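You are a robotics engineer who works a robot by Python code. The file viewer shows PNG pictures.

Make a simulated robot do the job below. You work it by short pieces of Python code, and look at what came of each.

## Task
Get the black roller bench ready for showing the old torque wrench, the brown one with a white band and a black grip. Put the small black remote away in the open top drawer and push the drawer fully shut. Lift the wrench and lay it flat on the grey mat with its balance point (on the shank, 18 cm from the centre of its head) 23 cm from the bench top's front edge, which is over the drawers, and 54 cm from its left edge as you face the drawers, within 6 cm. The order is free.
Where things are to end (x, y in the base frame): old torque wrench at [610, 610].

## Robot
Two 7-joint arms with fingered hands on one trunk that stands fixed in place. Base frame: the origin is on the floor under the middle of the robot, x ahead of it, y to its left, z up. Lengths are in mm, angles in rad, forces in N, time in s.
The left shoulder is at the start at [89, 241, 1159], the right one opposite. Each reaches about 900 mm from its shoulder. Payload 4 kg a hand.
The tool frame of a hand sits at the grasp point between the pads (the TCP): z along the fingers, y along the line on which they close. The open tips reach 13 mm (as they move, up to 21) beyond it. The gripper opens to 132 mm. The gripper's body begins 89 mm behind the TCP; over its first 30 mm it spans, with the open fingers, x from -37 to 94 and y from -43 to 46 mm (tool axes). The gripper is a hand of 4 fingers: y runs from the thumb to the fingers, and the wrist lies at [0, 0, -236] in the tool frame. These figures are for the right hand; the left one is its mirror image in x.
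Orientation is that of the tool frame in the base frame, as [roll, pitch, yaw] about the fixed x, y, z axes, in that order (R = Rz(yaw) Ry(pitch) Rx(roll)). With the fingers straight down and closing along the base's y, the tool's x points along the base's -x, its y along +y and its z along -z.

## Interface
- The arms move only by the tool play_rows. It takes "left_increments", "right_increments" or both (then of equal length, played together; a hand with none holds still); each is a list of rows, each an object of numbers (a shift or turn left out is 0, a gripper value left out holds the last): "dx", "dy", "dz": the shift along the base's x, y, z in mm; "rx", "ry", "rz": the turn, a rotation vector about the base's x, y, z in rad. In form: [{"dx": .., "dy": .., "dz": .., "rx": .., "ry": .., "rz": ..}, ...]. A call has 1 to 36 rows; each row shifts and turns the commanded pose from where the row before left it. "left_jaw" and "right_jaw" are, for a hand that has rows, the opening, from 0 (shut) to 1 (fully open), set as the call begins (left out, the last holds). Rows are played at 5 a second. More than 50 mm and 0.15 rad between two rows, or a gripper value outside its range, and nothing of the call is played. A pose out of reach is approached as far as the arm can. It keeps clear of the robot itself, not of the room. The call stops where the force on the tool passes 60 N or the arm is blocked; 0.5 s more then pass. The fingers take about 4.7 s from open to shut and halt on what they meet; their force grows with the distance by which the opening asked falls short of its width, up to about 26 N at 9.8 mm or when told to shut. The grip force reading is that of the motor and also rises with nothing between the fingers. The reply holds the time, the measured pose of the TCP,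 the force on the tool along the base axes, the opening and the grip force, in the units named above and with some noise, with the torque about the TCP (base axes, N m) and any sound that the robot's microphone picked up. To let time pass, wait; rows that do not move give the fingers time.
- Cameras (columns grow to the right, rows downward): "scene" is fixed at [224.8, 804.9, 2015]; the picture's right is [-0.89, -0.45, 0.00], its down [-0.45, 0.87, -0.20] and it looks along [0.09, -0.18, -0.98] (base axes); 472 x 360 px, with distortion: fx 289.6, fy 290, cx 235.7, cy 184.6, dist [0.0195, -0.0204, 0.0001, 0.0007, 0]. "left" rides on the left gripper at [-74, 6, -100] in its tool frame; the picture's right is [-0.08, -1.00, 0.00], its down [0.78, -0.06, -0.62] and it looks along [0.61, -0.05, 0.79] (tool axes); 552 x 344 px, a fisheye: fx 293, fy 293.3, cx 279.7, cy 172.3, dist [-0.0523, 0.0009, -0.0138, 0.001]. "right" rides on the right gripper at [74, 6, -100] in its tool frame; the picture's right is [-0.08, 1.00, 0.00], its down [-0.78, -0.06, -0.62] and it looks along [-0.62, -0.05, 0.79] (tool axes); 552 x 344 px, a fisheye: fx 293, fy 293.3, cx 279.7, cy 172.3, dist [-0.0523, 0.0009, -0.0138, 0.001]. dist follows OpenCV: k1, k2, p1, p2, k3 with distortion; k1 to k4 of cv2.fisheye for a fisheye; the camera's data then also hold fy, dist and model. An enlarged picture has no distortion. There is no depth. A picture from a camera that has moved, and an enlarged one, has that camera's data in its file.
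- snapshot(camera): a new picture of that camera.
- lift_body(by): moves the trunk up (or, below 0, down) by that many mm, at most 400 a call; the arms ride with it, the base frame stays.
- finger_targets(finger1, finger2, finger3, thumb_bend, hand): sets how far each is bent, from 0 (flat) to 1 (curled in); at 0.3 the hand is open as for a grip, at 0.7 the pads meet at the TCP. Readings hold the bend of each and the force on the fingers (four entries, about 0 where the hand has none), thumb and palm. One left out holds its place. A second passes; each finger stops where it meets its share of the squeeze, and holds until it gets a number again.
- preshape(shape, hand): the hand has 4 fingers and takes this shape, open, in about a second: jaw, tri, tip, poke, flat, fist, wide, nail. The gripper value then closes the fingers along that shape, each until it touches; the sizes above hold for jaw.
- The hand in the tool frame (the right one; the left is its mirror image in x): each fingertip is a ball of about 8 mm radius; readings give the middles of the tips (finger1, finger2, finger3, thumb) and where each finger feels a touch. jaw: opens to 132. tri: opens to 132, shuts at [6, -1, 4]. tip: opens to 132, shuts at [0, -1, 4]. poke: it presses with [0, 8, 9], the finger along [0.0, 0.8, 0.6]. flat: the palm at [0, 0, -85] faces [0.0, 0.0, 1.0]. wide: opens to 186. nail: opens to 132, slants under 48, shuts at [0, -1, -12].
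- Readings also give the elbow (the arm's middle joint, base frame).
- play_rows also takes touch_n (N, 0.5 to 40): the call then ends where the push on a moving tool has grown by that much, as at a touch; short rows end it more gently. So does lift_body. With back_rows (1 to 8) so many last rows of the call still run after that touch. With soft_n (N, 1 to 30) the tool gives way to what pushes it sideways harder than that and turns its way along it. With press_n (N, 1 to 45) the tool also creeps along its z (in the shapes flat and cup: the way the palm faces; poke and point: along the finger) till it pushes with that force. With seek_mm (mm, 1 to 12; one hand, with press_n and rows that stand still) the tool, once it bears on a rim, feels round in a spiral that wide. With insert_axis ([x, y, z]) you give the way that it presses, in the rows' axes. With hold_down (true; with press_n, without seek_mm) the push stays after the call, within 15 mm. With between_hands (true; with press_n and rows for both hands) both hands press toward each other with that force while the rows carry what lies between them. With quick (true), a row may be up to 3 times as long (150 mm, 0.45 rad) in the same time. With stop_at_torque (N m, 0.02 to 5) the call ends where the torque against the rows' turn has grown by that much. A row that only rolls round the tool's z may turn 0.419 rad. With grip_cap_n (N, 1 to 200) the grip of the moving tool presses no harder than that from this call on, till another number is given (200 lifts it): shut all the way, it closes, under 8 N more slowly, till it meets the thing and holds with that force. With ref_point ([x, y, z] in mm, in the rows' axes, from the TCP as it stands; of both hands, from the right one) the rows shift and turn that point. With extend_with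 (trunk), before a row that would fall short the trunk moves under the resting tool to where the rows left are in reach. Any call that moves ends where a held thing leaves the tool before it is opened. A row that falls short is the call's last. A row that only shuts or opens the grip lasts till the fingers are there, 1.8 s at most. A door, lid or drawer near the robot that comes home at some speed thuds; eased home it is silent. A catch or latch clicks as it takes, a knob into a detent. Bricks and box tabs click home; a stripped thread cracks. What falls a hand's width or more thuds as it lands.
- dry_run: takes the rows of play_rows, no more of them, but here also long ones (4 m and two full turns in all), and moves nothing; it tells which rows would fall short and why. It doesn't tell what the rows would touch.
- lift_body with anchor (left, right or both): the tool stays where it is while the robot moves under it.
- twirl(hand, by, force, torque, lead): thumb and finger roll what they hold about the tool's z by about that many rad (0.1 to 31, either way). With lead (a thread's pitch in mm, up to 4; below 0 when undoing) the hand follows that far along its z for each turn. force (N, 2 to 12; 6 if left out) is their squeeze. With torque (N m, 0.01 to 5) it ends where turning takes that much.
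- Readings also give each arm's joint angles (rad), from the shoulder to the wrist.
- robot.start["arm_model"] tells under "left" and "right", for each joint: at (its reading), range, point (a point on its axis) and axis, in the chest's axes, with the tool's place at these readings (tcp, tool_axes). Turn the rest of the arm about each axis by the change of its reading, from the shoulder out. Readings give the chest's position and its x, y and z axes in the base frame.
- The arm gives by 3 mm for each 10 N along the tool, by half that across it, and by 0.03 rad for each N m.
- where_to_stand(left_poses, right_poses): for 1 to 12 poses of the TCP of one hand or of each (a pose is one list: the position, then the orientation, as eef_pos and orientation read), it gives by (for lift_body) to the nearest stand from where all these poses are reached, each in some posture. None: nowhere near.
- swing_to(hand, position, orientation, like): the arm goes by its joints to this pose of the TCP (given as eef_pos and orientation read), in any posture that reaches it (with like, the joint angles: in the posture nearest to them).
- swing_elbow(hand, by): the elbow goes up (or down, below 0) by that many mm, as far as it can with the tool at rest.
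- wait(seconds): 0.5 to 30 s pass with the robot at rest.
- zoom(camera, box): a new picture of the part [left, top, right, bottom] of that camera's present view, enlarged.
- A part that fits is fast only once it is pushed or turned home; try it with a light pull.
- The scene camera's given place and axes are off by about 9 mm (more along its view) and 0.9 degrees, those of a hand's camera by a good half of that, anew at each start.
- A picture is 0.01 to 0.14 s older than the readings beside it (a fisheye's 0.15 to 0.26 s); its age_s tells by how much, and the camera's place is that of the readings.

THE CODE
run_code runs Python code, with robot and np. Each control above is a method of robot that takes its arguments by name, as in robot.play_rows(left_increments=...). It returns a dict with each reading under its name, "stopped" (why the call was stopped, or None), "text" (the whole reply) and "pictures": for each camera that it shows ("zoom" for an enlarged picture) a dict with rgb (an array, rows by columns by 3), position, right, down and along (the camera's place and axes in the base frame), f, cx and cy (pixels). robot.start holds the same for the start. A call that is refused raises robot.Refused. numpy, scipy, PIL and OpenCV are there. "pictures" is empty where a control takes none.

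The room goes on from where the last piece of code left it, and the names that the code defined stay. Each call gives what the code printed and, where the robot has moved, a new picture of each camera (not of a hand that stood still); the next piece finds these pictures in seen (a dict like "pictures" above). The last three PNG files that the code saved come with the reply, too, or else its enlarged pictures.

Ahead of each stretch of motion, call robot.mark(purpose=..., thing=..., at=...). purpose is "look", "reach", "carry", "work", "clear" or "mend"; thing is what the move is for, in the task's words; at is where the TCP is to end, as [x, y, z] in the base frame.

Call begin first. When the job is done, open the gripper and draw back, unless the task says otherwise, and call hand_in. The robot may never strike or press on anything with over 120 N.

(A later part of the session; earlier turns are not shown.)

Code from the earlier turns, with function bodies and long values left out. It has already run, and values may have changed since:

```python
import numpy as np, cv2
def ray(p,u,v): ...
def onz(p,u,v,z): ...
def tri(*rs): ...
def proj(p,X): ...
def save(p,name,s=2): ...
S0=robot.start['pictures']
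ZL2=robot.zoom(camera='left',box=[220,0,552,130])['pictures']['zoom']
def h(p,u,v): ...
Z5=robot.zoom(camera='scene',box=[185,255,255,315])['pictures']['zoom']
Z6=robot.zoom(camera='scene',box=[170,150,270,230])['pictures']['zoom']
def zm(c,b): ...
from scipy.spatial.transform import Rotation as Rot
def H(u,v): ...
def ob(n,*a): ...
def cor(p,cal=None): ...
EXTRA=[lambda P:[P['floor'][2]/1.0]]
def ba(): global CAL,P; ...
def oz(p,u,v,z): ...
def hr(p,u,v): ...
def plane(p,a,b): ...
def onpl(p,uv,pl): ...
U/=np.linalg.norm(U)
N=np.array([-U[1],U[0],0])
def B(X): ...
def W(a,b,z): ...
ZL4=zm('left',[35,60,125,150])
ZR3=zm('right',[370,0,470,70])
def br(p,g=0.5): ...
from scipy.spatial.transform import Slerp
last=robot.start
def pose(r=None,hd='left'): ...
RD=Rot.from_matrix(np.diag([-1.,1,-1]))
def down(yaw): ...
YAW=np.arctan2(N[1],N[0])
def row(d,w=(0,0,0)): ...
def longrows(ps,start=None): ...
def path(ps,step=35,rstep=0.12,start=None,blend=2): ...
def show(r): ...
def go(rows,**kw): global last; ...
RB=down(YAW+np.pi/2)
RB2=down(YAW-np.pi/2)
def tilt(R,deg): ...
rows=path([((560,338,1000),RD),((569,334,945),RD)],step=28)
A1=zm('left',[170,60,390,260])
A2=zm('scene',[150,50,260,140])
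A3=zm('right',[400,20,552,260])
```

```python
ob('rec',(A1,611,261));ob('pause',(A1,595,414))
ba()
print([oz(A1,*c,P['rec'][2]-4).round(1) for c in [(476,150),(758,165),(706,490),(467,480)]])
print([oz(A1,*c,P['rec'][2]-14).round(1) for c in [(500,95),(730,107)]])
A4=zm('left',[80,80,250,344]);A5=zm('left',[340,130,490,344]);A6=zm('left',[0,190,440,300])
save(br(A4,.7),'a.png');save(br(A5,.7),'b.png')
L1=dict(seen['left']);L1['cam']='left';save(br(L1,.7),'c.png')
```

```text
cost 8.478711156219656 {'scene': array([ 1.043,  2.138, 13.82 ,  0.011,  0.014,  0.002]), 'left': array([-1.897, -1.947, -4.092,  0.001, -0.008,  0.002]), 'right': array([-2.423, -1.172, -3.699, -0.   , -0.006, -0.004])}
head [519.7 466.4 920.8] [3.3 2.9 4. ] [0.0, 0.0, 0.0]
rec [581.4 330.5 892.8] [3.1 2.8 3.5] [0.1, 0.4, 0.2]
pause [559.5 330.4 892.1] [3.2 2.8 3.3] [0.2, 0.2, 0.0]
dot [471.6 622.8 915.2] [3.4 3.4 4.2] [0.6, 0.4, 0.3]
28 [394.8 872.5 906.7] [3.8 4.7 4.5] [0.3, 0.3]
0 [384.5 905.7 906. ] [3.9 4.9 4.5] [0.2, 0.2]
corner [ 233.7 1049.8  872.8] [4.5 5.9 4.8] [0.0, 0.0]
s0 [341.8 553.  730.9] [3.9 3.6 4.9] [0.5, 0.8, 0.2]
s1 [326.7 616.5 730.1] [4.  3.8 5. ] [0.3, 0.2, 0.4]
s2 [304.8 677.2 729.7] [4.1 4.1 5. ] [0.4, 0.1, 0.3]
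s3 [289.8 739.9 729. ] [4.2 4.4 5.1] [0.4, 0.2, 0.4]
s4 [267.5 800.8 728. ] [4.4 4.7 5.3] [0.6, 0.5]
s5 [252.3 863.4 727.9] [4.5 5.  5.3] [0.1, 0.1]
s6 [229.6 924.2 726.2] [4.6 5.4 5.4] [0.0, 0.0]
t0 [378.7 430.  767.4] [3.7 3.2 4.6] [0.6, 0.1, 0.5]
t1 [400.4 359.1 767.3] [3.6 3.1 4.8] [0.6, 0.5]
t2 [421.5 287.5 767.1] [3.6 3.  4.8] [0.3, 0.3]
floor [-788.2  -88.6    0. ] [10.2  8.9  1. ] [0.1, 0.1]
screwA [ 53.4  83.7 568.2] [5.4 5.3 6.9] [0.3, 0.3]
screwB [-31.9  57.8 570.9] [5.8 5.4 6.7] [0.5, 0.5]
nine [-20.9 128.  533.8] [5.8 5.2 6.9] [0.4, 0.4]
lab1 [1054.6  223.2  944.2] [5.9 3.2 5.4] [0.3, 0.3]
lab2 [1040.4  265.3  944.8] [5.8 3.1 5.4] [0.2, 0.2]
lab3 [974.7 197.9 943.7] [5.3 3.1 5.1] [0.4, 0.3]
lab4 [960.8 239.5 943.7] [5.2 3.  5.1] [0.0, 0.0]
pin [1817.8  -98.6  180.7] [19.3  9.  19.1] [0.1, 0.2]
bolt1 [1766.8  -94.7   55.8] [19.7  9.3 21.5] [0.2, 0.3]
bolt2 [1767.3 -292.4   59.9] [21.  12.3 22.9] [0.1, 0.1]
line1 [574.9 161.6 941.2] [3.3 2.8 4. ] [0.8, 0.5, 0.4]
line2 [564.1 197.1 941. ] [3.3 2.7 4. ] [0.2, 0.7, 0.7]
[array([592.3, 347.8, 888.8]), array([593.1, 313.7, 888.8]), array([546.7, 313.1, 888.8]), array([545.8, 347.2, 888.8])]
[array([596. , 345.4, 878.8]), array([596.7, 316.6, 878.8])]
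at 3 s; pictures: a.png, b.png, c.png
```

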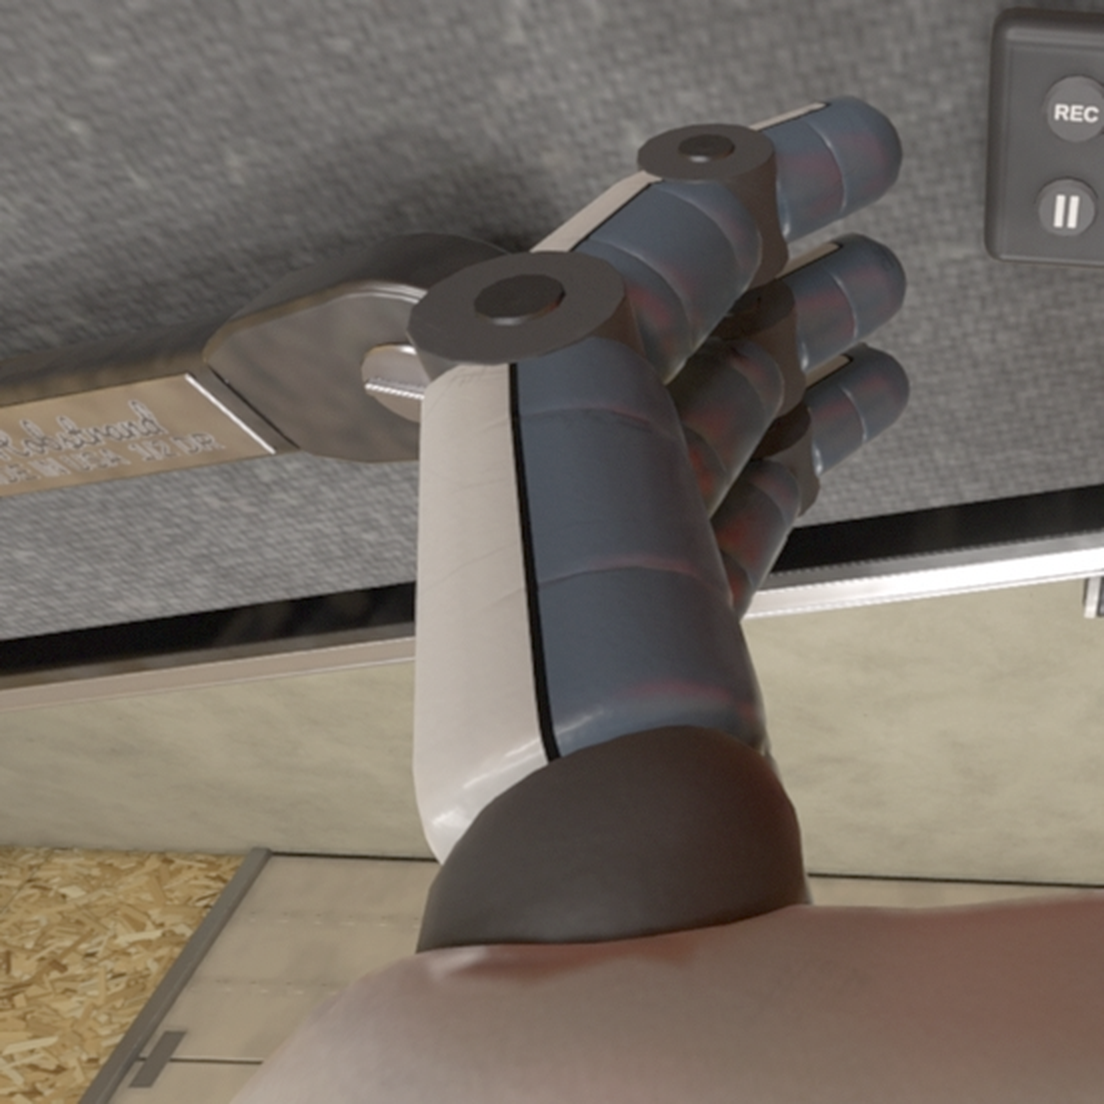

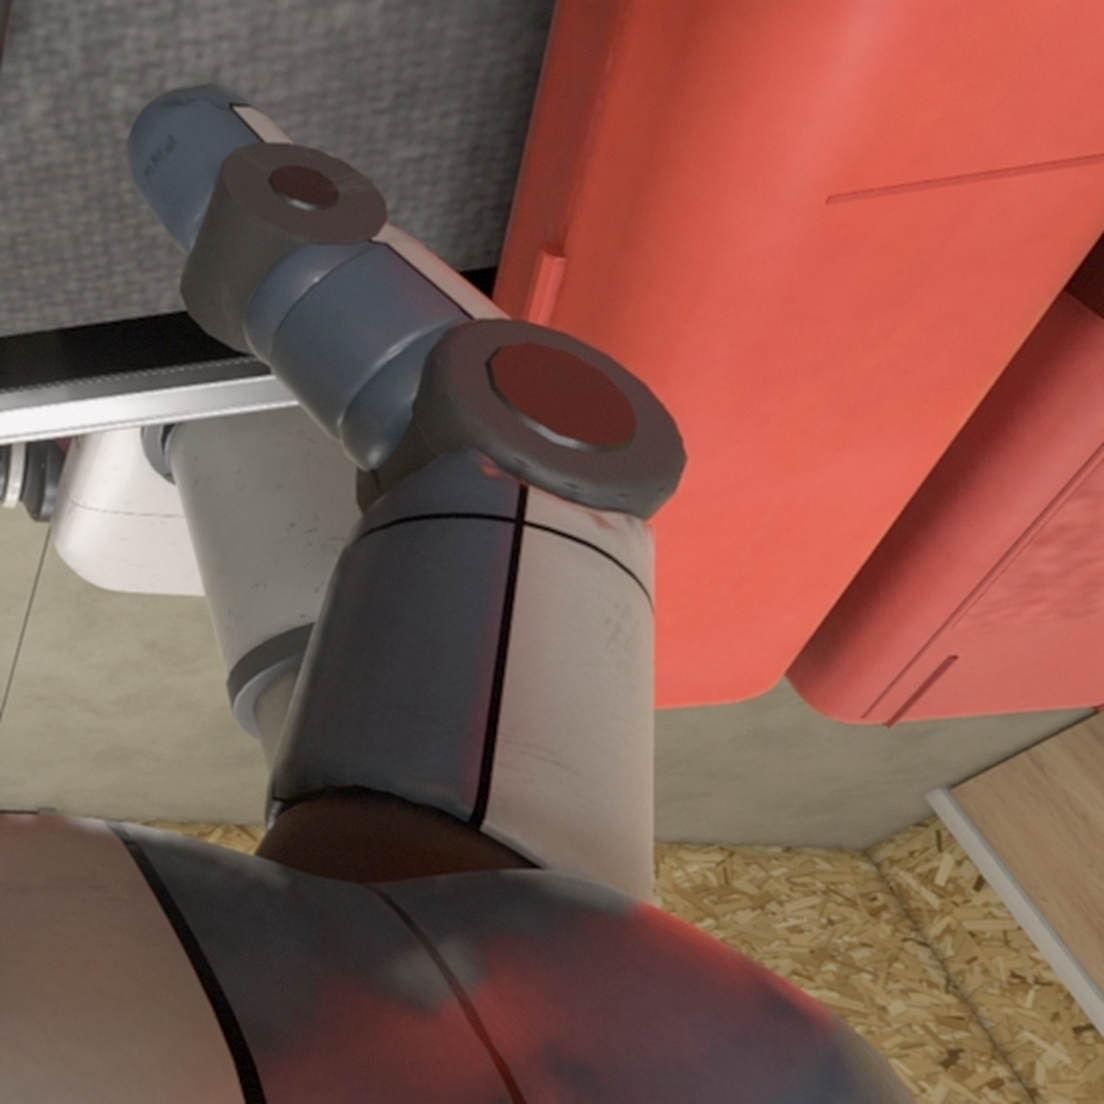

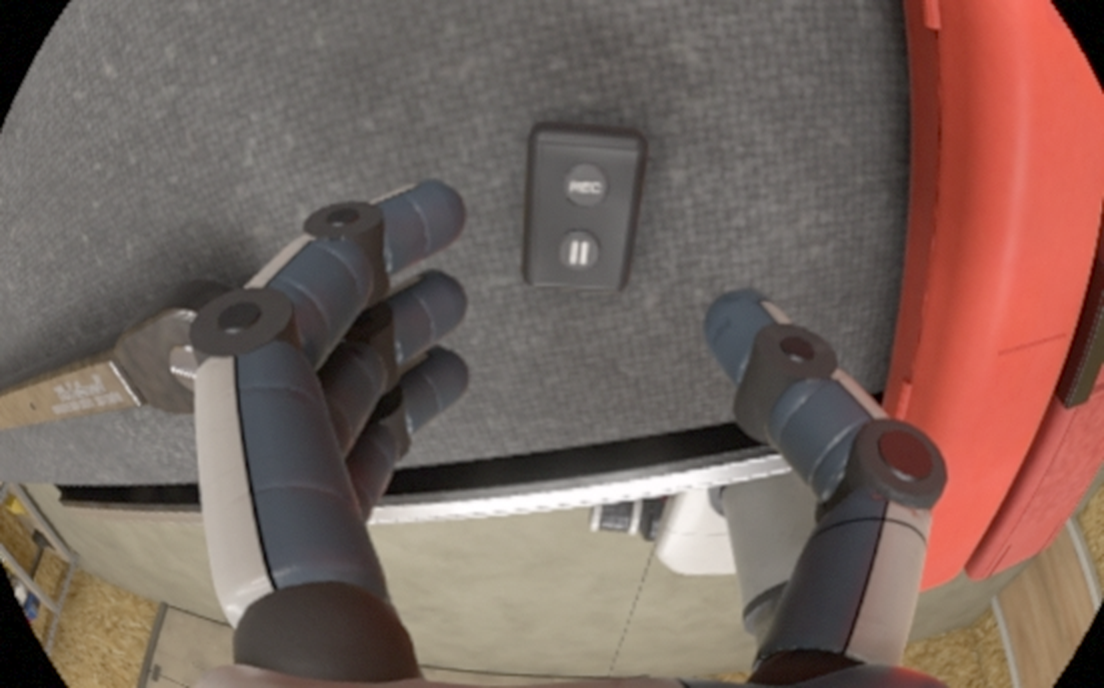

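```python
def ontool(p,u,v,x,r=None):
    t,R=pose(r);o,d=hr(p,u,v);o=R.inv().apply(o-t);d=R.inv().apply(d);return (o+d*(x-o[0])/d[0]).round(1)
print('tip',ontool(A4,845,150,-23),ontool(A4,855,280,0),ontool(A4,865,385,23),ontool(A5,195,150,0))
print('DIP',ontool(A4,707,152,-32),ontool(A4,637,160,-32))
print('PIP',ontool(A4,518,305,-33),ontool(A4,407,325,-33))
print('MCP',ontool(A4,420,940,-33),ontool(A4,808,900,-33),ontool(A4,640,735,-33))
print('thumb IP',ontool(A5,303,192,-10),ontool(A5,386,208,-10))
print('thumb MP',ontool(A5,560,405,-12),ontool(A5,686,462,-11))
L0=S0['left']
print('open: PIP',ontool(L0,2*101,2*167,-33,robot.start),ontool(L0,2*80,2*172,-33,robot.start),'DIP',ontool(L0,2*102,2*117,-32,robot.start),'th',ontool(L0,2*473,2*235,-11,robot.start),ontool(L0,2*466,2*182,-10,robot.start))
print(pose()[0], last['left_fingertips'])
```

```text
tip [-23.   30.9  11.6] [ 0.  30.9 11.8] [23.  30.6 12. ] [  0.  -43.5   9.2]
DIP [-32.   42.6 -10.1] [-32.   49.5 -13.3]
PIP [-33.   48.  -43.5] [-33.   55.2 -47.1]
MCP [-33.   29.9 -89.3] [-33.   13.5 -87.3] [-33.   23.9 -80. ]
thumb IP [-10.  -48.3 -12.3] [-10.  -57.5 -14.4]
thumb MP [-12.  -60.4 -44.7] [-11.  -69.7 -49.6]
open: PIP [-33.   54.5 -49.5] [-33.   60.8 -52.3] DIP [-32.   72.7 -18.7] th [-11.  -66.8 -49.3] [-10.  -81.9 -16.6]
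[567.  335.8 944.9] [[-24.0, 35.9, 5.3], [-0.1, 36.4, 5.3], [23.1, 35.6, 4.7], [0.2, -37.2, 4.1]]
at 3 s; pictures: none, as the robot has not moved
```

```python
def tipw(r,hd,i):
    t,R=pose(r,hd);return t+R.apply(r[hd+'_fingertips'][i])
t,R=pose()
KN={}
for i,(uv,loc) in enumerate(zip([(252,320),(270,524),(282,690),(967,578)],[(-23,36,5),(0,36,5),(23,36,5),(0,-37.3,4)])):
    ob('lt%d'%i,(A1,*uv));KN['lt%d'%i]=t+R.apply(loc)
EXTRA.append(lambda P:np.concatenate([(P[k]-v)/0.8 for k,v in KN.items()]))
_tri=tri
def tri(*rs):
    if len(rs)==1: return rs[0][0]+rs[0][1]*130,[0]
    return _tri(*rs)
ob('line2',(A5,828,201))
ba()
A7=zm('right',[100,130,180,210]);A8=zm('right',[395,80,475,210]);A9=zm('scene',[240,0,300,50])
save(br(A7,.7),'a.png');save(br(A8,.6),'b.png');save(br(A9,.8),'c.png')
for i in range(4):
    X=tipw(last,'right',i);print(i,[(proj(cor(p),X)*2+.5).round() for p in (A7,A8,A9)])
for i in range(4):
    X=KN['lt%d'%i];print(i,[(proj(cor(p),X)*2+.5).round() for p in (A2,A3)])
```

```text
cost 14.11935087387319 {'scene': array([-4.334,  3.534, -0.905,  0.004,  0.018,  0.003]), 'left': array([-7.059,  0.257, -7.663, -0.007, -0.012,  0.001]), 'right': array([-2.513, -1.44 , -6.553,  0.006, -0.003,  0.   ])}
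head [518.1 472.7 920.3] [1.3 0.7 2.2] [0.1, 0.1, 0.1]
rec [578.8 336.1 894. ] [1.1 0.5 1.8] [0.4, 0.6, 0.3]
pause [556.7 336.1 893.8] [1.2 0.5 1.7] [0.3, 0.5, 0.3]
dot [469.6 630.8 915.8] [1.5 1.2 2.5] [0.5, 0.5, 0.2]
28 [392.4 883.2 908.6] [2.  2.2 2.9] [0.2, 0.2]
0 [382.1 916.8 908.2] [2.1 2.4 2.9] [0.1, 0.1]
corner [ 229.8 1062.8  876.3] [2.7 3.  3.1] [0.0, 0.0]
s0 [337.1 561.2 730.1] [1.8 1.5 3. ] [0.5, 0.8, 0.3]
s1 [321.9 625.4 729.7] [2.  1.7 3.1] [0.3, 0.3, 0.4]
s2 [299.9 686.8 729.7] [2.1 1.9 3.2] [0.4, 0.2, 0.4]
s3 [284.8 750.2 729.5] [2.2 2.1 3.2] [0.4, 0.2, 0.4]
s4 [262.4 811.7 728.9] [2.4 2.3 3.6] [0.5, 0.5]
s5 [247.2 874.9 729.2] [2.6 2.6 3.6] [0.1, 0.1]
s6 [224.4 936.4 727.8] [2.7 2.8 3.6] [0.0, 0.0]
t0 [374.4 436.6 766. ] [1.6 1.2 2.6] [0.6, 0.1, 0.6]
t1 [396.2 365.  765.4] [1.6 1.3 2.7] [0.5, 0.4]
t2 [417.4 292.5 764.8] [1.5 1.3 2.7] [0.4, 0.4]
floor [-809.2  -81.     0. ] [6.3 7.6 1. ] [0.2, 0.3]
screwA [ 43.9  88.7 567.2] [3.4 4.1 6.2] [0.3, 0.3]
screwB [-42.3  62.7 570.5] [3.8 4.2 5.8] [0.5, 0.6]
nine [-31.2 133.7 533.2] [3.8 4.  6. ] [0.5, 0.5]
lab1 [1058.1  225.7  939.7] [3.1 2.3 3.4] [0.4, 0.4]
lab2 [1043.8  268.3  940.6] [3.  2.2 3.4] [0.1, 0.1]
lab3 [977.4 200.2 939.6] [2.7 2.1 3.2] [0.3, 0.3]
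lab4 [963.4 242.3 939.9] [2.6 2.  3.1] [0.1, 0.1]
pin [1820.8  -96.5  165.2] [15.2  8.  15.9] [0.1, 0.2]
bolt1 [1768.2  -91.7   40.1] [15.7  8.2 18.2] [0.2, 0.3]
bolt2 [1768.1 -290.9   43.6] [17.  10.8 19.6] [0.1, 0.2]
line1 [573.4 164.1 939.1] [1.3 1.1 2. ] [0.7, 0.7, 0.5]
line2 [562.8 200.2 938.4] [1.1 1.  1.5] [0.5, 0.8, 0.7, 0.5]
lt0 [590.  371.7 939.8] [0.6 0.5 0.7] [0.0]
lt1 [567.1 371.5 939.7] [0.6 0.5 0.7] [0.1]
lt2 [544.1 371.6 939.8] [0.6 0.5 0.7] [0.1]
lt3 [566.8 298.7 941. ] [0.6 0.7 0.7] [0.1]
0 [array([4001., -150.]), array([526., 311.]), array([437., 456.])]
1 [array([3842.,  328.]), array([420., 628.]), array([348., 420.])]
2 [array([3720.,  731.]), array([339., 895.]), array([263., 377.])]
3 [array([563., 573.]), array([-1754.,   791.]), array([614., -63.])]
0 [array([427., 419.]), array([581., 821.])]
1 [array([467., 438.]), array([593., 798.])]
2 [array([508., 458.]), array([606., 773.])]
3 [array([534., 319.]), array([507., 805.])]
at 3 s; pictures: a.png, b.png, c.png
```

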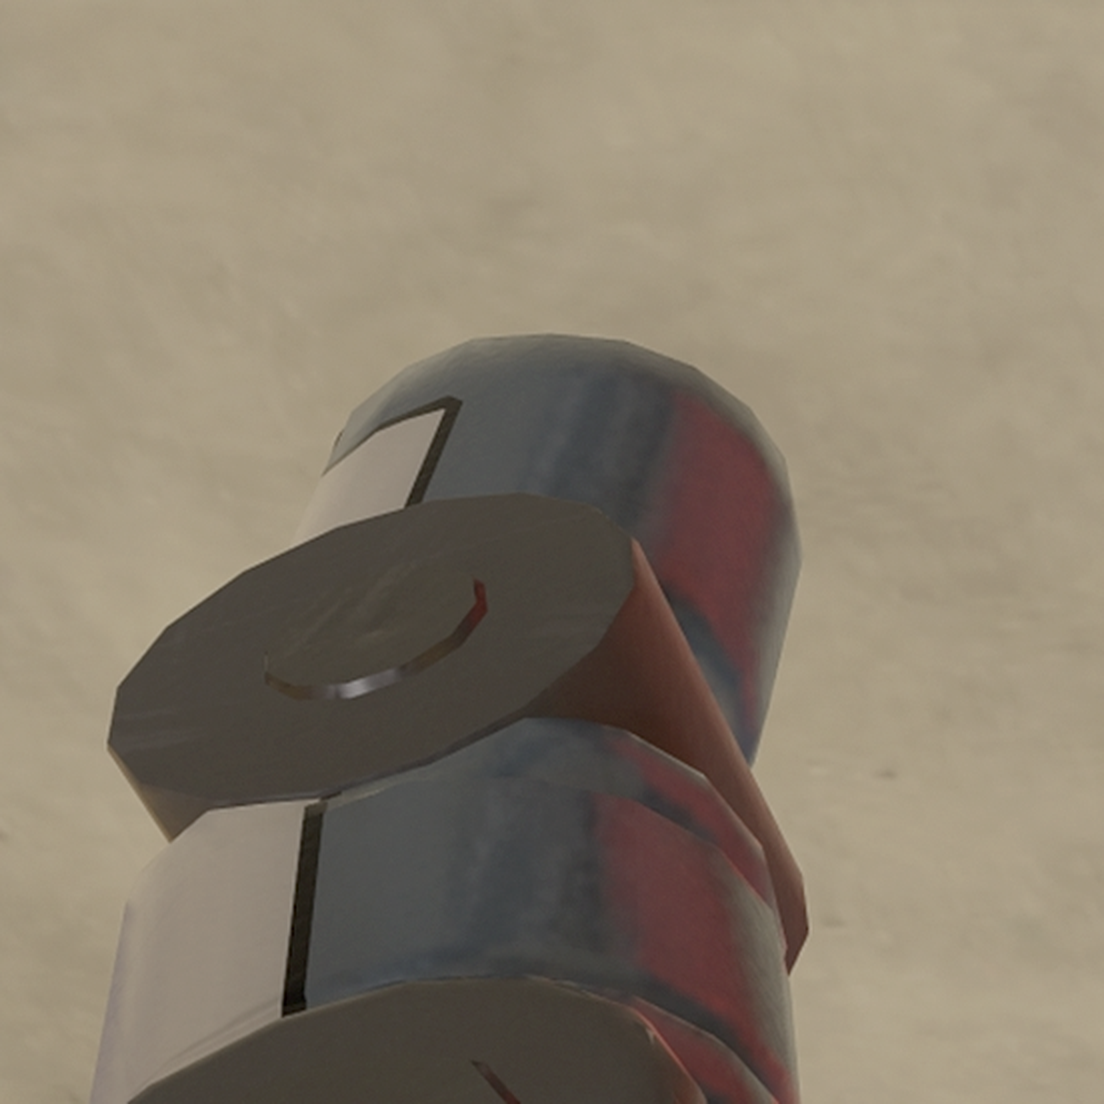

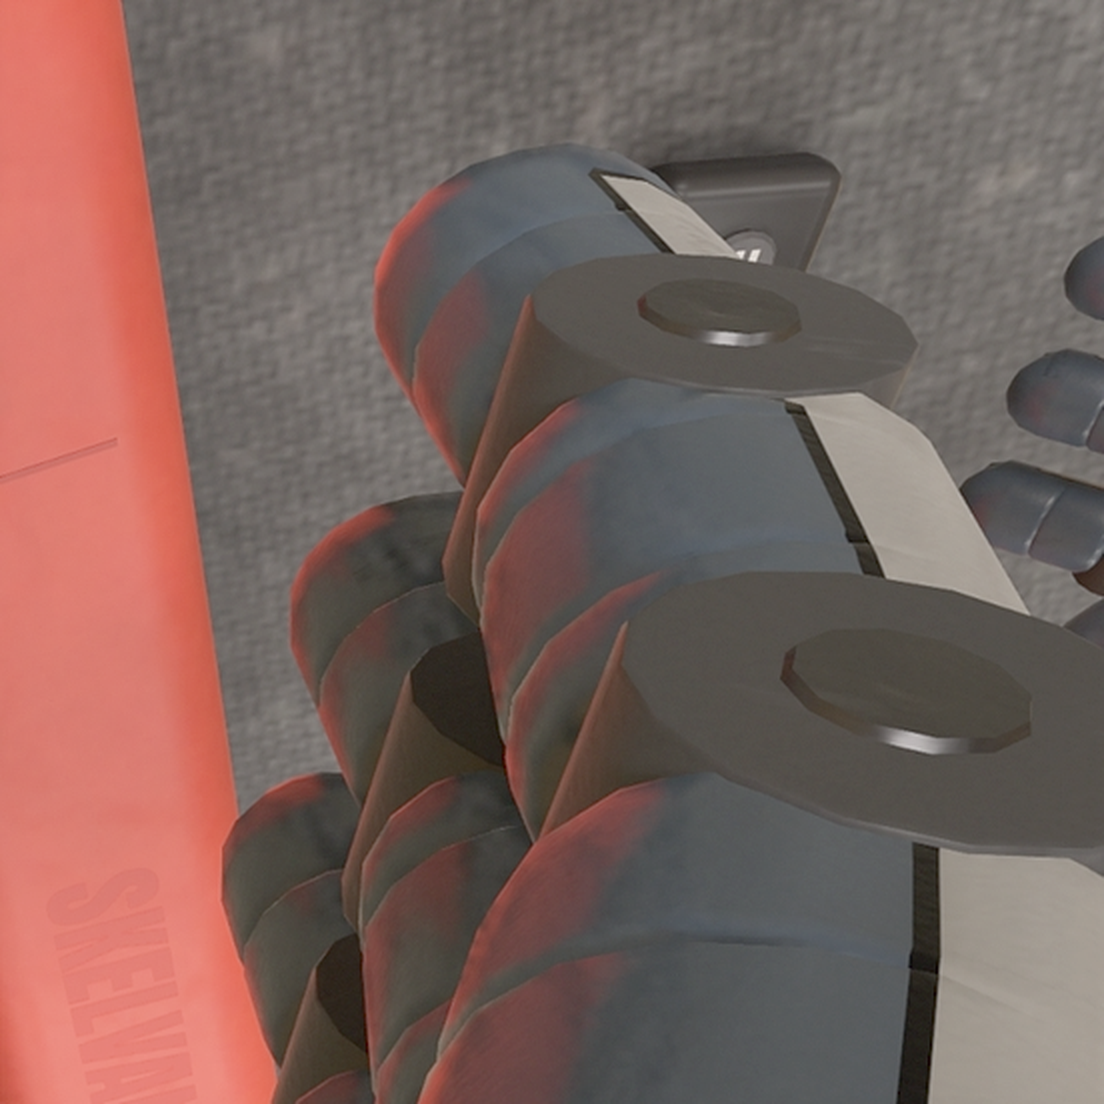

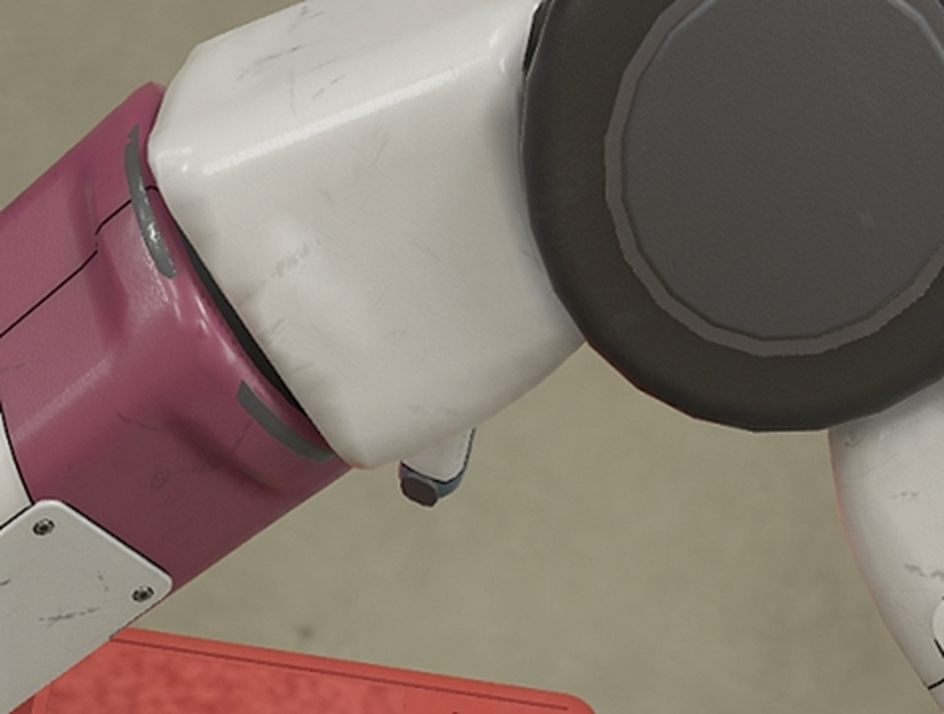

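```python
zt=877
C0=oz(Z5,222,617,zt-2);C1=oz(Z6,554,0,zt-2);C2=oz(A2,764,272,zt-2)
U=(C2-C0);U/=np.linalg.norm(U);N=np.array([-U[1],U[0],0]);YAW=np.arctan2(N[1],N[0]);RB=down(YAW+np.pi/2)
print(C0,B(C1),np.degrees(YAW),'target',W(540,230,zt),B([610,610,zt]))
for n in ['head','dot','28','s0','s1','s6','t0','t1','t2']: print(n,B(P[n]))
for nm,a,b in [('front inner corner',(641,517),(557,798)),('front outer corner',(681,522),(583,825)),('lip',(752,519),(647,874)),('side top',(648,472),(596,778)),('floor corner',(655,422),(768,676))]:
    x,e=tri(hr(Z5,*a),hr(ZL4,*b));print(nm,B(x),np.round(e,1))
print([B(oz(Z6,*c,791)) for c in [(820,0),(698,712),(847,0),(728,712),(897,0),(783,712)]])
print('remote',[oz(A1,*c,890).round(1) for c in [(476,150),(758,165),(706,490),(467,480),(590,500)]],[oz(A1,*c,879).round(1) for c in [(500,95),(730,107)]])
print('DIP',ontool(A4,707,152,-32),ontool(A4,637,160,-32))
print('PIP',ontool(A4,518,305,-33),ontool(A4,407,325,-33))
print('MCP',ontool(A4,420,940,-33),ontool(A4,808,900,-33),ontool(A4,640,735,-33))
print('thumb IP',ontool(A5,303,192,-10),ontool(A5,386,208,-10))
print('thumb MP',ontool(A5,560,405,-12),ontool(A5,686,462,-11))
print('open: PIP',ontool(L0,2*101,2*167,-33,robot.start),ontool(L0,2*80,2*172,-33,robot.start),'DIP',ontool(L0,2*122,2*117,-32,robot.start),'th',ontool(L0,2*452,2*230,-11,robot.start),ontool(L0,2*473,2*235,-11,robot.start),ontool(L0,2*466,2*182,-10,robot.start))
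# lower edge of cabinet rail as seen by the right camera
for z in (795,810,830,850): print(z,B(oz(ZR3,700,560,z)),B(oz(ZR3,700,623,z)),B(oz(ZR3,700,660,876)))
```

```text
[ 229.223 1062.749  875.   ] [614.1  -0.3 875. ] 16.55439170928433 target [603.549 610.665 877.   ] [542.5 236.  877. ]
head [647.9 108.7 920.3]
dot [482.6 107.4 915.8]
28 [218.6 105.3 908.6]
s0 [511.5 -39.5 730.1]
s1 [445.6 -35.8 729.7]
s6 [119.7 -40.6 727.8]
t0 [641.6 -39.3 766. ]
t1 [716.4 -38.8 765.4]
t2 [792.  -39.1 764.8]
front inner corner [  37.3 -126.   792.8] [0.6 0.6]
front outer corner [  37.9 -138.6  792.8] [0.2 0.2]
lip [  42.7 -162.5  790.8] [0.4 0.4]
side top [  50.3 -125.1  785.5] [0.4 0.4]
floor corner [  52.5 -127.5  690. ] [1.6 1.6]
[array([ 665.4, -124.4,  791. ]), array([ 310.8, -123.8,  791. ]), array([ 667.8, -137.6,  791. ]), array([ 313.3, -137.6,  791. ]), array([ 672.3, -162. ,  791. ]), array([ 317.8, -163. ,  791. ])]
remote [array([590. , 353.7, 890. ]), array([590.8, 319. , 890. ]), array([543.2, 318.4, 890. ]), array([542.2, 353.3, 890. ]), array([540.1, 335.2, 890. ])] [array([593.5, 351.4, 879. ]), array([594.2, 321.9, 879. ])]
DIP [-32.   47.7 -15.9] [-32.   54.6 -19. ]
PIP [-33.   53.2 -48.5] [-33.   60.3 -52.1]
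MCP [-33.   35.2 -93.9] [-33.   18.8 -91.9] [-33.   29.2 -84.6]
thumb IP [-10.  -42.1 -17.8] [-10.  -51.2 -19.8]
thumb MP [-12.  -54.4 -49.6] [-11.  -63.6 -54.4]
open: PIP [-33.   59.7 -54.4] [-33.   66.  -57.2] DIP [-32.   68.  -24.6] th [-11.  -51.3 -51.1] [-11.  -60.8 -54.1] [-10.  -75.3 -21.9]
795 [738.7   8.8 795. ] [737.9  23.  795. ] [782.7   1.9 876. ]
810 [747.1   4.1 810. ] [746.3  17.7 810. ] [782.7   1.9 876. ]
830 [758.2  -2.3 830. ] [757.4  10.8 830. ] [782.7   1.9 876. ]
850 [769.3  -8.7 850. ] [768.6   3.8 850. ] [782.7   1.9 876. ]
at 3 s; pictures: none, as the robot has not moved
```

```python
p,_=pose()
d=np.array([567.4,336.5,891.0])-p
fr=np.array([10,10,10,9,6,4,3,2.]);fr/=fr.sum()
r=go([row(d*f) for f in fr],touch_n=3)
if r['left_eef_pos'][2]<894:
    up=1.0 if r['stopped'] else 0
    r=go([row((0,0,up))]+[row((0,0,0))]*5,left_jaw=0.15,grip_cap_n=9)
G1=zm('left',[170,60,400,260]);save(br(G1,.7),'a.png')
```

```text
B [794.  117.4 894.9] stopped: stopped in row 8 (left hand): the force on the tool changed by as much as was asked; the commanded pose now lies on the row's line, as far along as the tool got
clock: 6.4
left_eef_pos: [568.0, 335.1, 894.9]
left_orientation: [3.141, 0.0, -3.141]
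left_contact_force: [0.1, 0.1, 0.1]
left_moment: [0.0, -0.02, -0.02]
left_width: 56.4
left_grasp_force: 0.1
left_shape: jaw
left_bend: [0.53, 0.53, 0.53, 0.53]
left_finger forces: [0.2, 0.3, 0.4, 0.1, 0.0, 0.1]
left_fingertips: [[-24.0, 35.9, 5.3], [-0.1, 36.4, 5.3], [23.1, 35.6, 4.7], [0.2, -37.2, 4.1]]
left_joint angles: [2.382, -0.159, -0.447, 1.67, 0.675, -0.754, 0.874]
left_elbow: [376.0, 200.0, 1342.7]
right_eef_pos: [455.2, 55.7, 1165.9]
left joints allow a turn about the tool's z of: [5.061, -0.873]
trunk travel left (down, up): [-173.0, 179.0]
chest position: [69.6, 0.7, 1161.4]
chest axes: [[0.9883, 0.0, -0.1526], [0.0, 1.0, 0.0001], [0.1526, -0.0001, 0.9883]]
stopped in row 8 (left hand): the force on the tool changed by as much as was asked; the commanded pose now lies on the row's line, as far along as the tool got
at 6 s; pictures: scene, left, a.png
```

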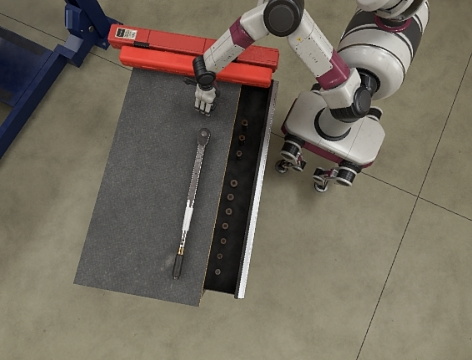

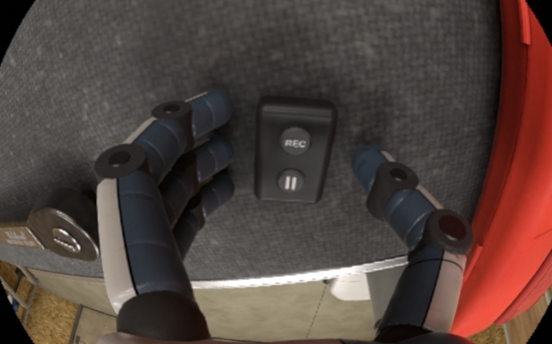

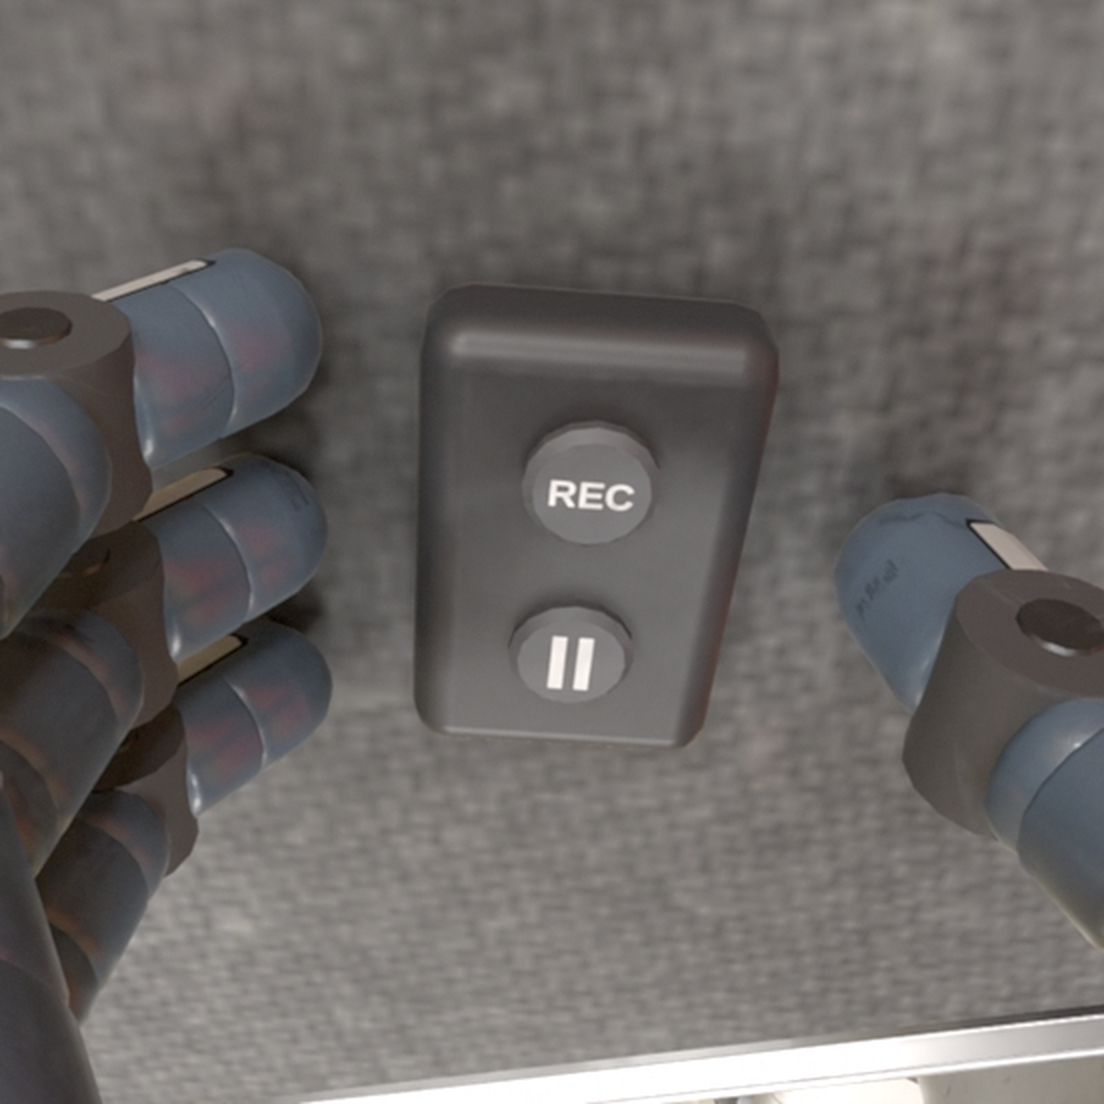

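```python
print(tri(hr(G1,591,496),hr(A1,611,261)),tri(hr(G1,570,664),hr(A1,595,414)))
print(tri(hr(G1,591,496),hr(ZL2,436,207)),tri(hr(G1,570,664),hr(ZL2,413,291)))
for z in (877,881,885,890): print(z,[oz(G1,*c,z).round(1) for c in [(600,289),(420,370),(778,380),(415,700),(706,715),(560,741)]])
print('near bottom edge from the right camera',[oz(A8,760,156,z).round(1) for z in (877,881,885)])
```

```text
(array([584.404, 337.841, 907.599]), [np.float64(0.822963335050325), np.float64(0.8229633350503734)]) (array([564.349, 337.846, 907.605]), [np.float64(0.8491209890148184), np.float64(0.8491209890147742)])
(array([577.589, 337.63 , 897.138]), [np.float64(0.02214071996462109), np.float64(0.022140719964527742)]) (array([555.446, 337.655, 897.287]), [np.float64(0.006100539822779077), np.float64(0.00610053982271761)])
877 [array([590.7, 337.3, 877. ]), array([579.8, 356.3, 877. ]), array([581.5, 316.4, 877. ]), array([530. , 356.1, 877. ]), array([530.3, 316.2, 877. ]), array([523.8, 335.7, 877. ])]
881 [array([592.4, 337.7, 881. ]), array([581.8, 356. , 881. ]), array([583.5, 317.4, 881. ]), array([533.7, 355.8, 881. ]), array([534. , 317.2, 881. ]), array([527.7, 336.1, 881. ])]
885 [array([594.2, 338. , 885. ]), array([583.9, 355.7, 885. ]), array([585.5, 318.4, 885. ]), array([537.4, 355.6, 885. ]), array([537.7, 318.2, 885. ]), array([531.6, 336.5, 885. ])]
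890 [array([596.3, 338.5, 890. ]), array([586.5, 355.4, 890. ]), array([588.1, 319.7, 890. ]), array([542. , 355.3, 890. ]), array([542.3, 319.5, 890. ]), array([536.4, 337. , 890. ])]
near bottom edge from the right camera [array([541.8, 345.3, 877. ]), array([540.1, 342.4, 881. ]), array([538.5, 339.5, 885. ])]
at 6 s; pictures: none, as the robot has not moved
```

```python
r=go([row((-0.3,0.8,0.3)),row((-0.3,0.7,0))]+[row((0,0,0))]*5,left_jaw=0.12,grip_cap_n=9)
G2=zm('left',[170,60,400,260]);save(br(G2,.7),'a.png')
```

```text
B [793.3 118.6 894.5] stopped: None
clock: 8.6
left_eef_pos: [568.9, 336.1, 894.5]
left_orientation: [-3.141, 0.0, -3.141]
left_contact_force: [-0.4, 1.6, 0.3]
left_mean force: [0.21, -0.07, 0.04]
left_moment: [0.0, 0.02, 0.0]
left_width: 31.9
left_grasp_force: 9.1
left_shape: jaw
left_bend: [0.61, 0.61, 0.61, 0.6]
left_finger forces: [3.2, 3.1, 3.1, 0.0, 9.0, 0.0]
left_fingertips: [[-23.2, 22.8, 4.4], [0.1, 24.5, 4.7], [23.0, 23.8, 5.3], [-0.6, -25.9, 3.4]]
left_touch: [[-23.0, 18.2, 5.7], [0.0, 17.8, 6.4], [23.4, 18.4, 5.3], [0.5, -18.5, 3.3]]
left_joint angles: [2.381, -0.157, -0.447, 1.667, 0.674, -0.756, 0.874]
left_elbow: [377.5, 200.9, 1345.8]
right_eef_pos: [455.4, 55.8, 1165.9]
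left joints allow a turn about the tool's z of: [5.061, -0.873]
trunk travel left (down, up): [-173.0, 179.0]
chest position: [69.8, 0.8, 1161.5]
chest axes: [[0.9883, 0.0, -0.1526], [0.0, 1.0, 0.0], [0.1526, 0.0, 0.9883]]
at 9 s; pictures: scene, left, a.png
```

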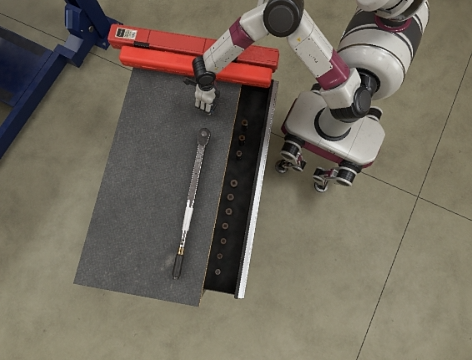

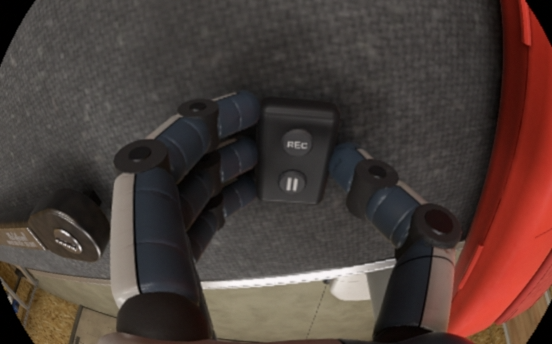

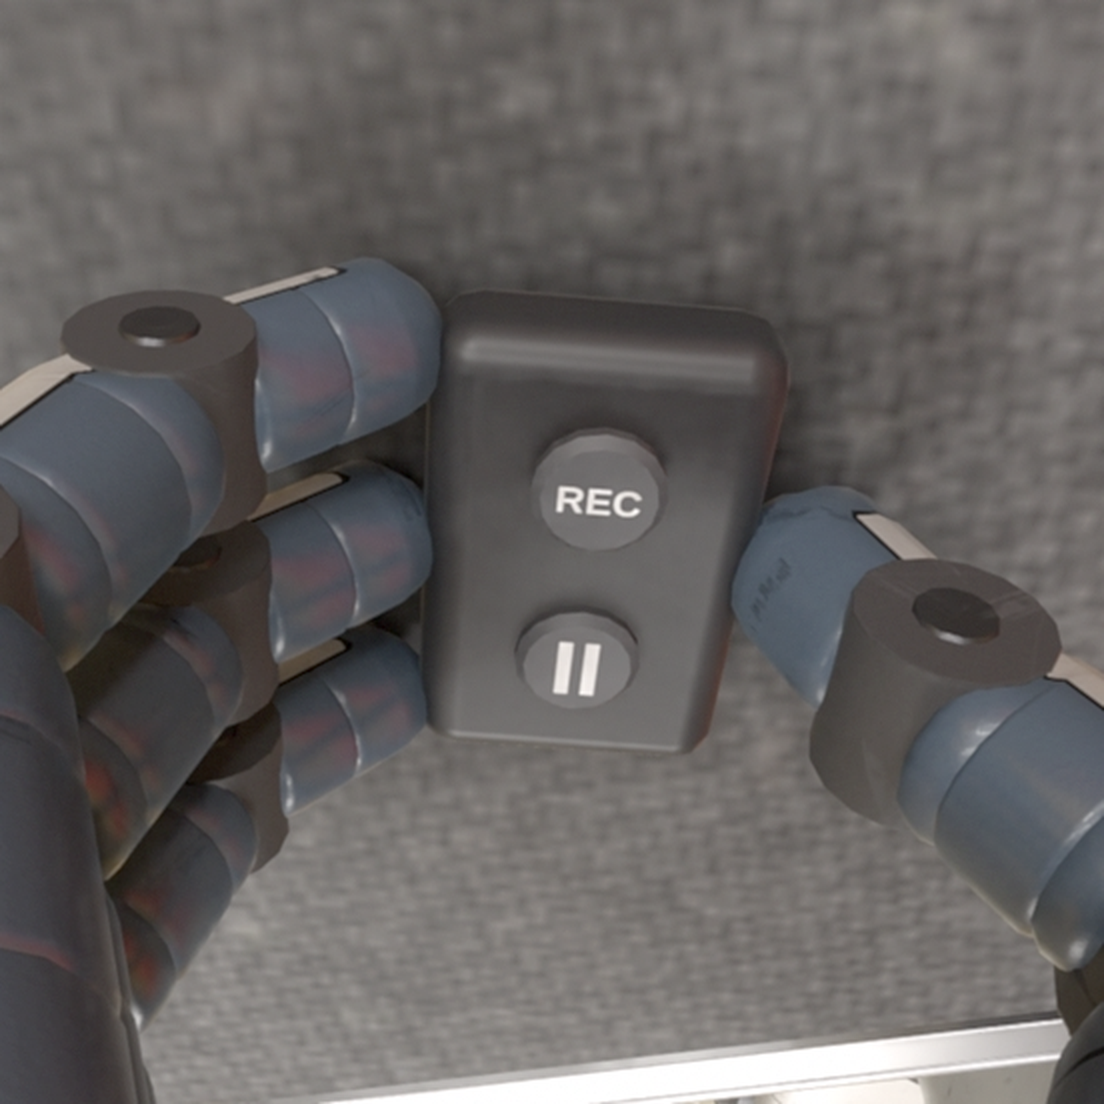

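```python
L2=dict(seen['left']);L2['cam']='left'
print('PIP',ontool(L2,2*139,2*157,-33),ontool(L2,2*114,2*160,-33),'thumb',ontool(L2,2*437,2*225,-11),ontool(L2,2*461,2*230,-11))
p,R=pose()
wp=[(p+[0,0,30],RD),(p+[-10,5,75],down(0.15)),(W(590,-70,965),down(YAW+np.pi/2-0.15)),(W(574,-78,925),RB),(W(574,-78,860),RB)]
rows=path(wp,step=25,rstep=0.125)
d=robot.dry_run(left_increments=rows);print(len(rows),d['text'])
if 'every row is in reach' in d['text']:
    robot.mark(purpose='carry',thing='small black remote',at=[round(float(v)) for v in W(574,-60,707)])
    r=go(rows)
    D1=zm('left',[60,30,500,300]);D2=zm('scene',[200,130,290,220]);D3=zm('right',[420,0,552,90])
    save(br(D1,.6),'a.png');save(br(D2,.7),'b.png');save(br(D3,.6),'c.png')
```

```text
PIP [-33.   49.9 -47.3] [-33.   57.5 -49.3] thumb [-11.  -45.8 -47.1] [-11.  -56.3 -49.9]
22 every row is in reach
left fingertips at the last pose, as now bent (base frame): [[289.0, 506.0, 855.0], [294.0, 484.0, 855.0], [301.0, 462.0, 855.0], [342.0, 498.0, 857.0]]
B [570.5 -78.3 859.6] stopped: None
clock: 13.4
left_eef_pos: [316.7, 493.6, 859.6]
left_orientation: [3.138, 0.004, -1.284]
left_contact_force: [0.3, 0.3, -1.1]
left_moment: [-0.01, -0.01, 0.04]
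left_width: 31.8
left_grasp_force: 8.9
left_shape: jaw
left_bend: [0.61, 0.61, 0.61, 0.6]
left_finger forces: [3.0, 3.0, 2.9, 0.0, 8.8, 0.0]
left_fingertips: [[-23.2, 22.8, 4.4], [0.1, 24.5, 4.7], [23.0, 23.8, 5.3], [-0.6, -25.9, 3.4]]
left_touch: [[-23.4, 16.4, 4.7], [1.1, 17.1, 4.7], [23.2, 17.0, 5.0], [-0.4, -19.3, 2.7]]
left_joint angles: [2.443, 0.176, -0.845, 2.232, 1.26, -0.529, 1.487]
left_elbow: [351.2, 325.1, 1364.0]
right_eef_pos: [455.5, 55.8, 1165.9]
left joints allow a turn about the tool's z of: [6.283, -1.571]
trunk travel left (down, up): [-173.0, 179.0]
chest position: [69.2, 0.2, 1162.2]
chest axes: [[0.9886, 0.0, -0.1508], [0.0, 1.0, 0.0], [0.1508, 0.0, 0.9886]]
at 13 s; pictures: scene, left, a.png, b.png, c.png
```

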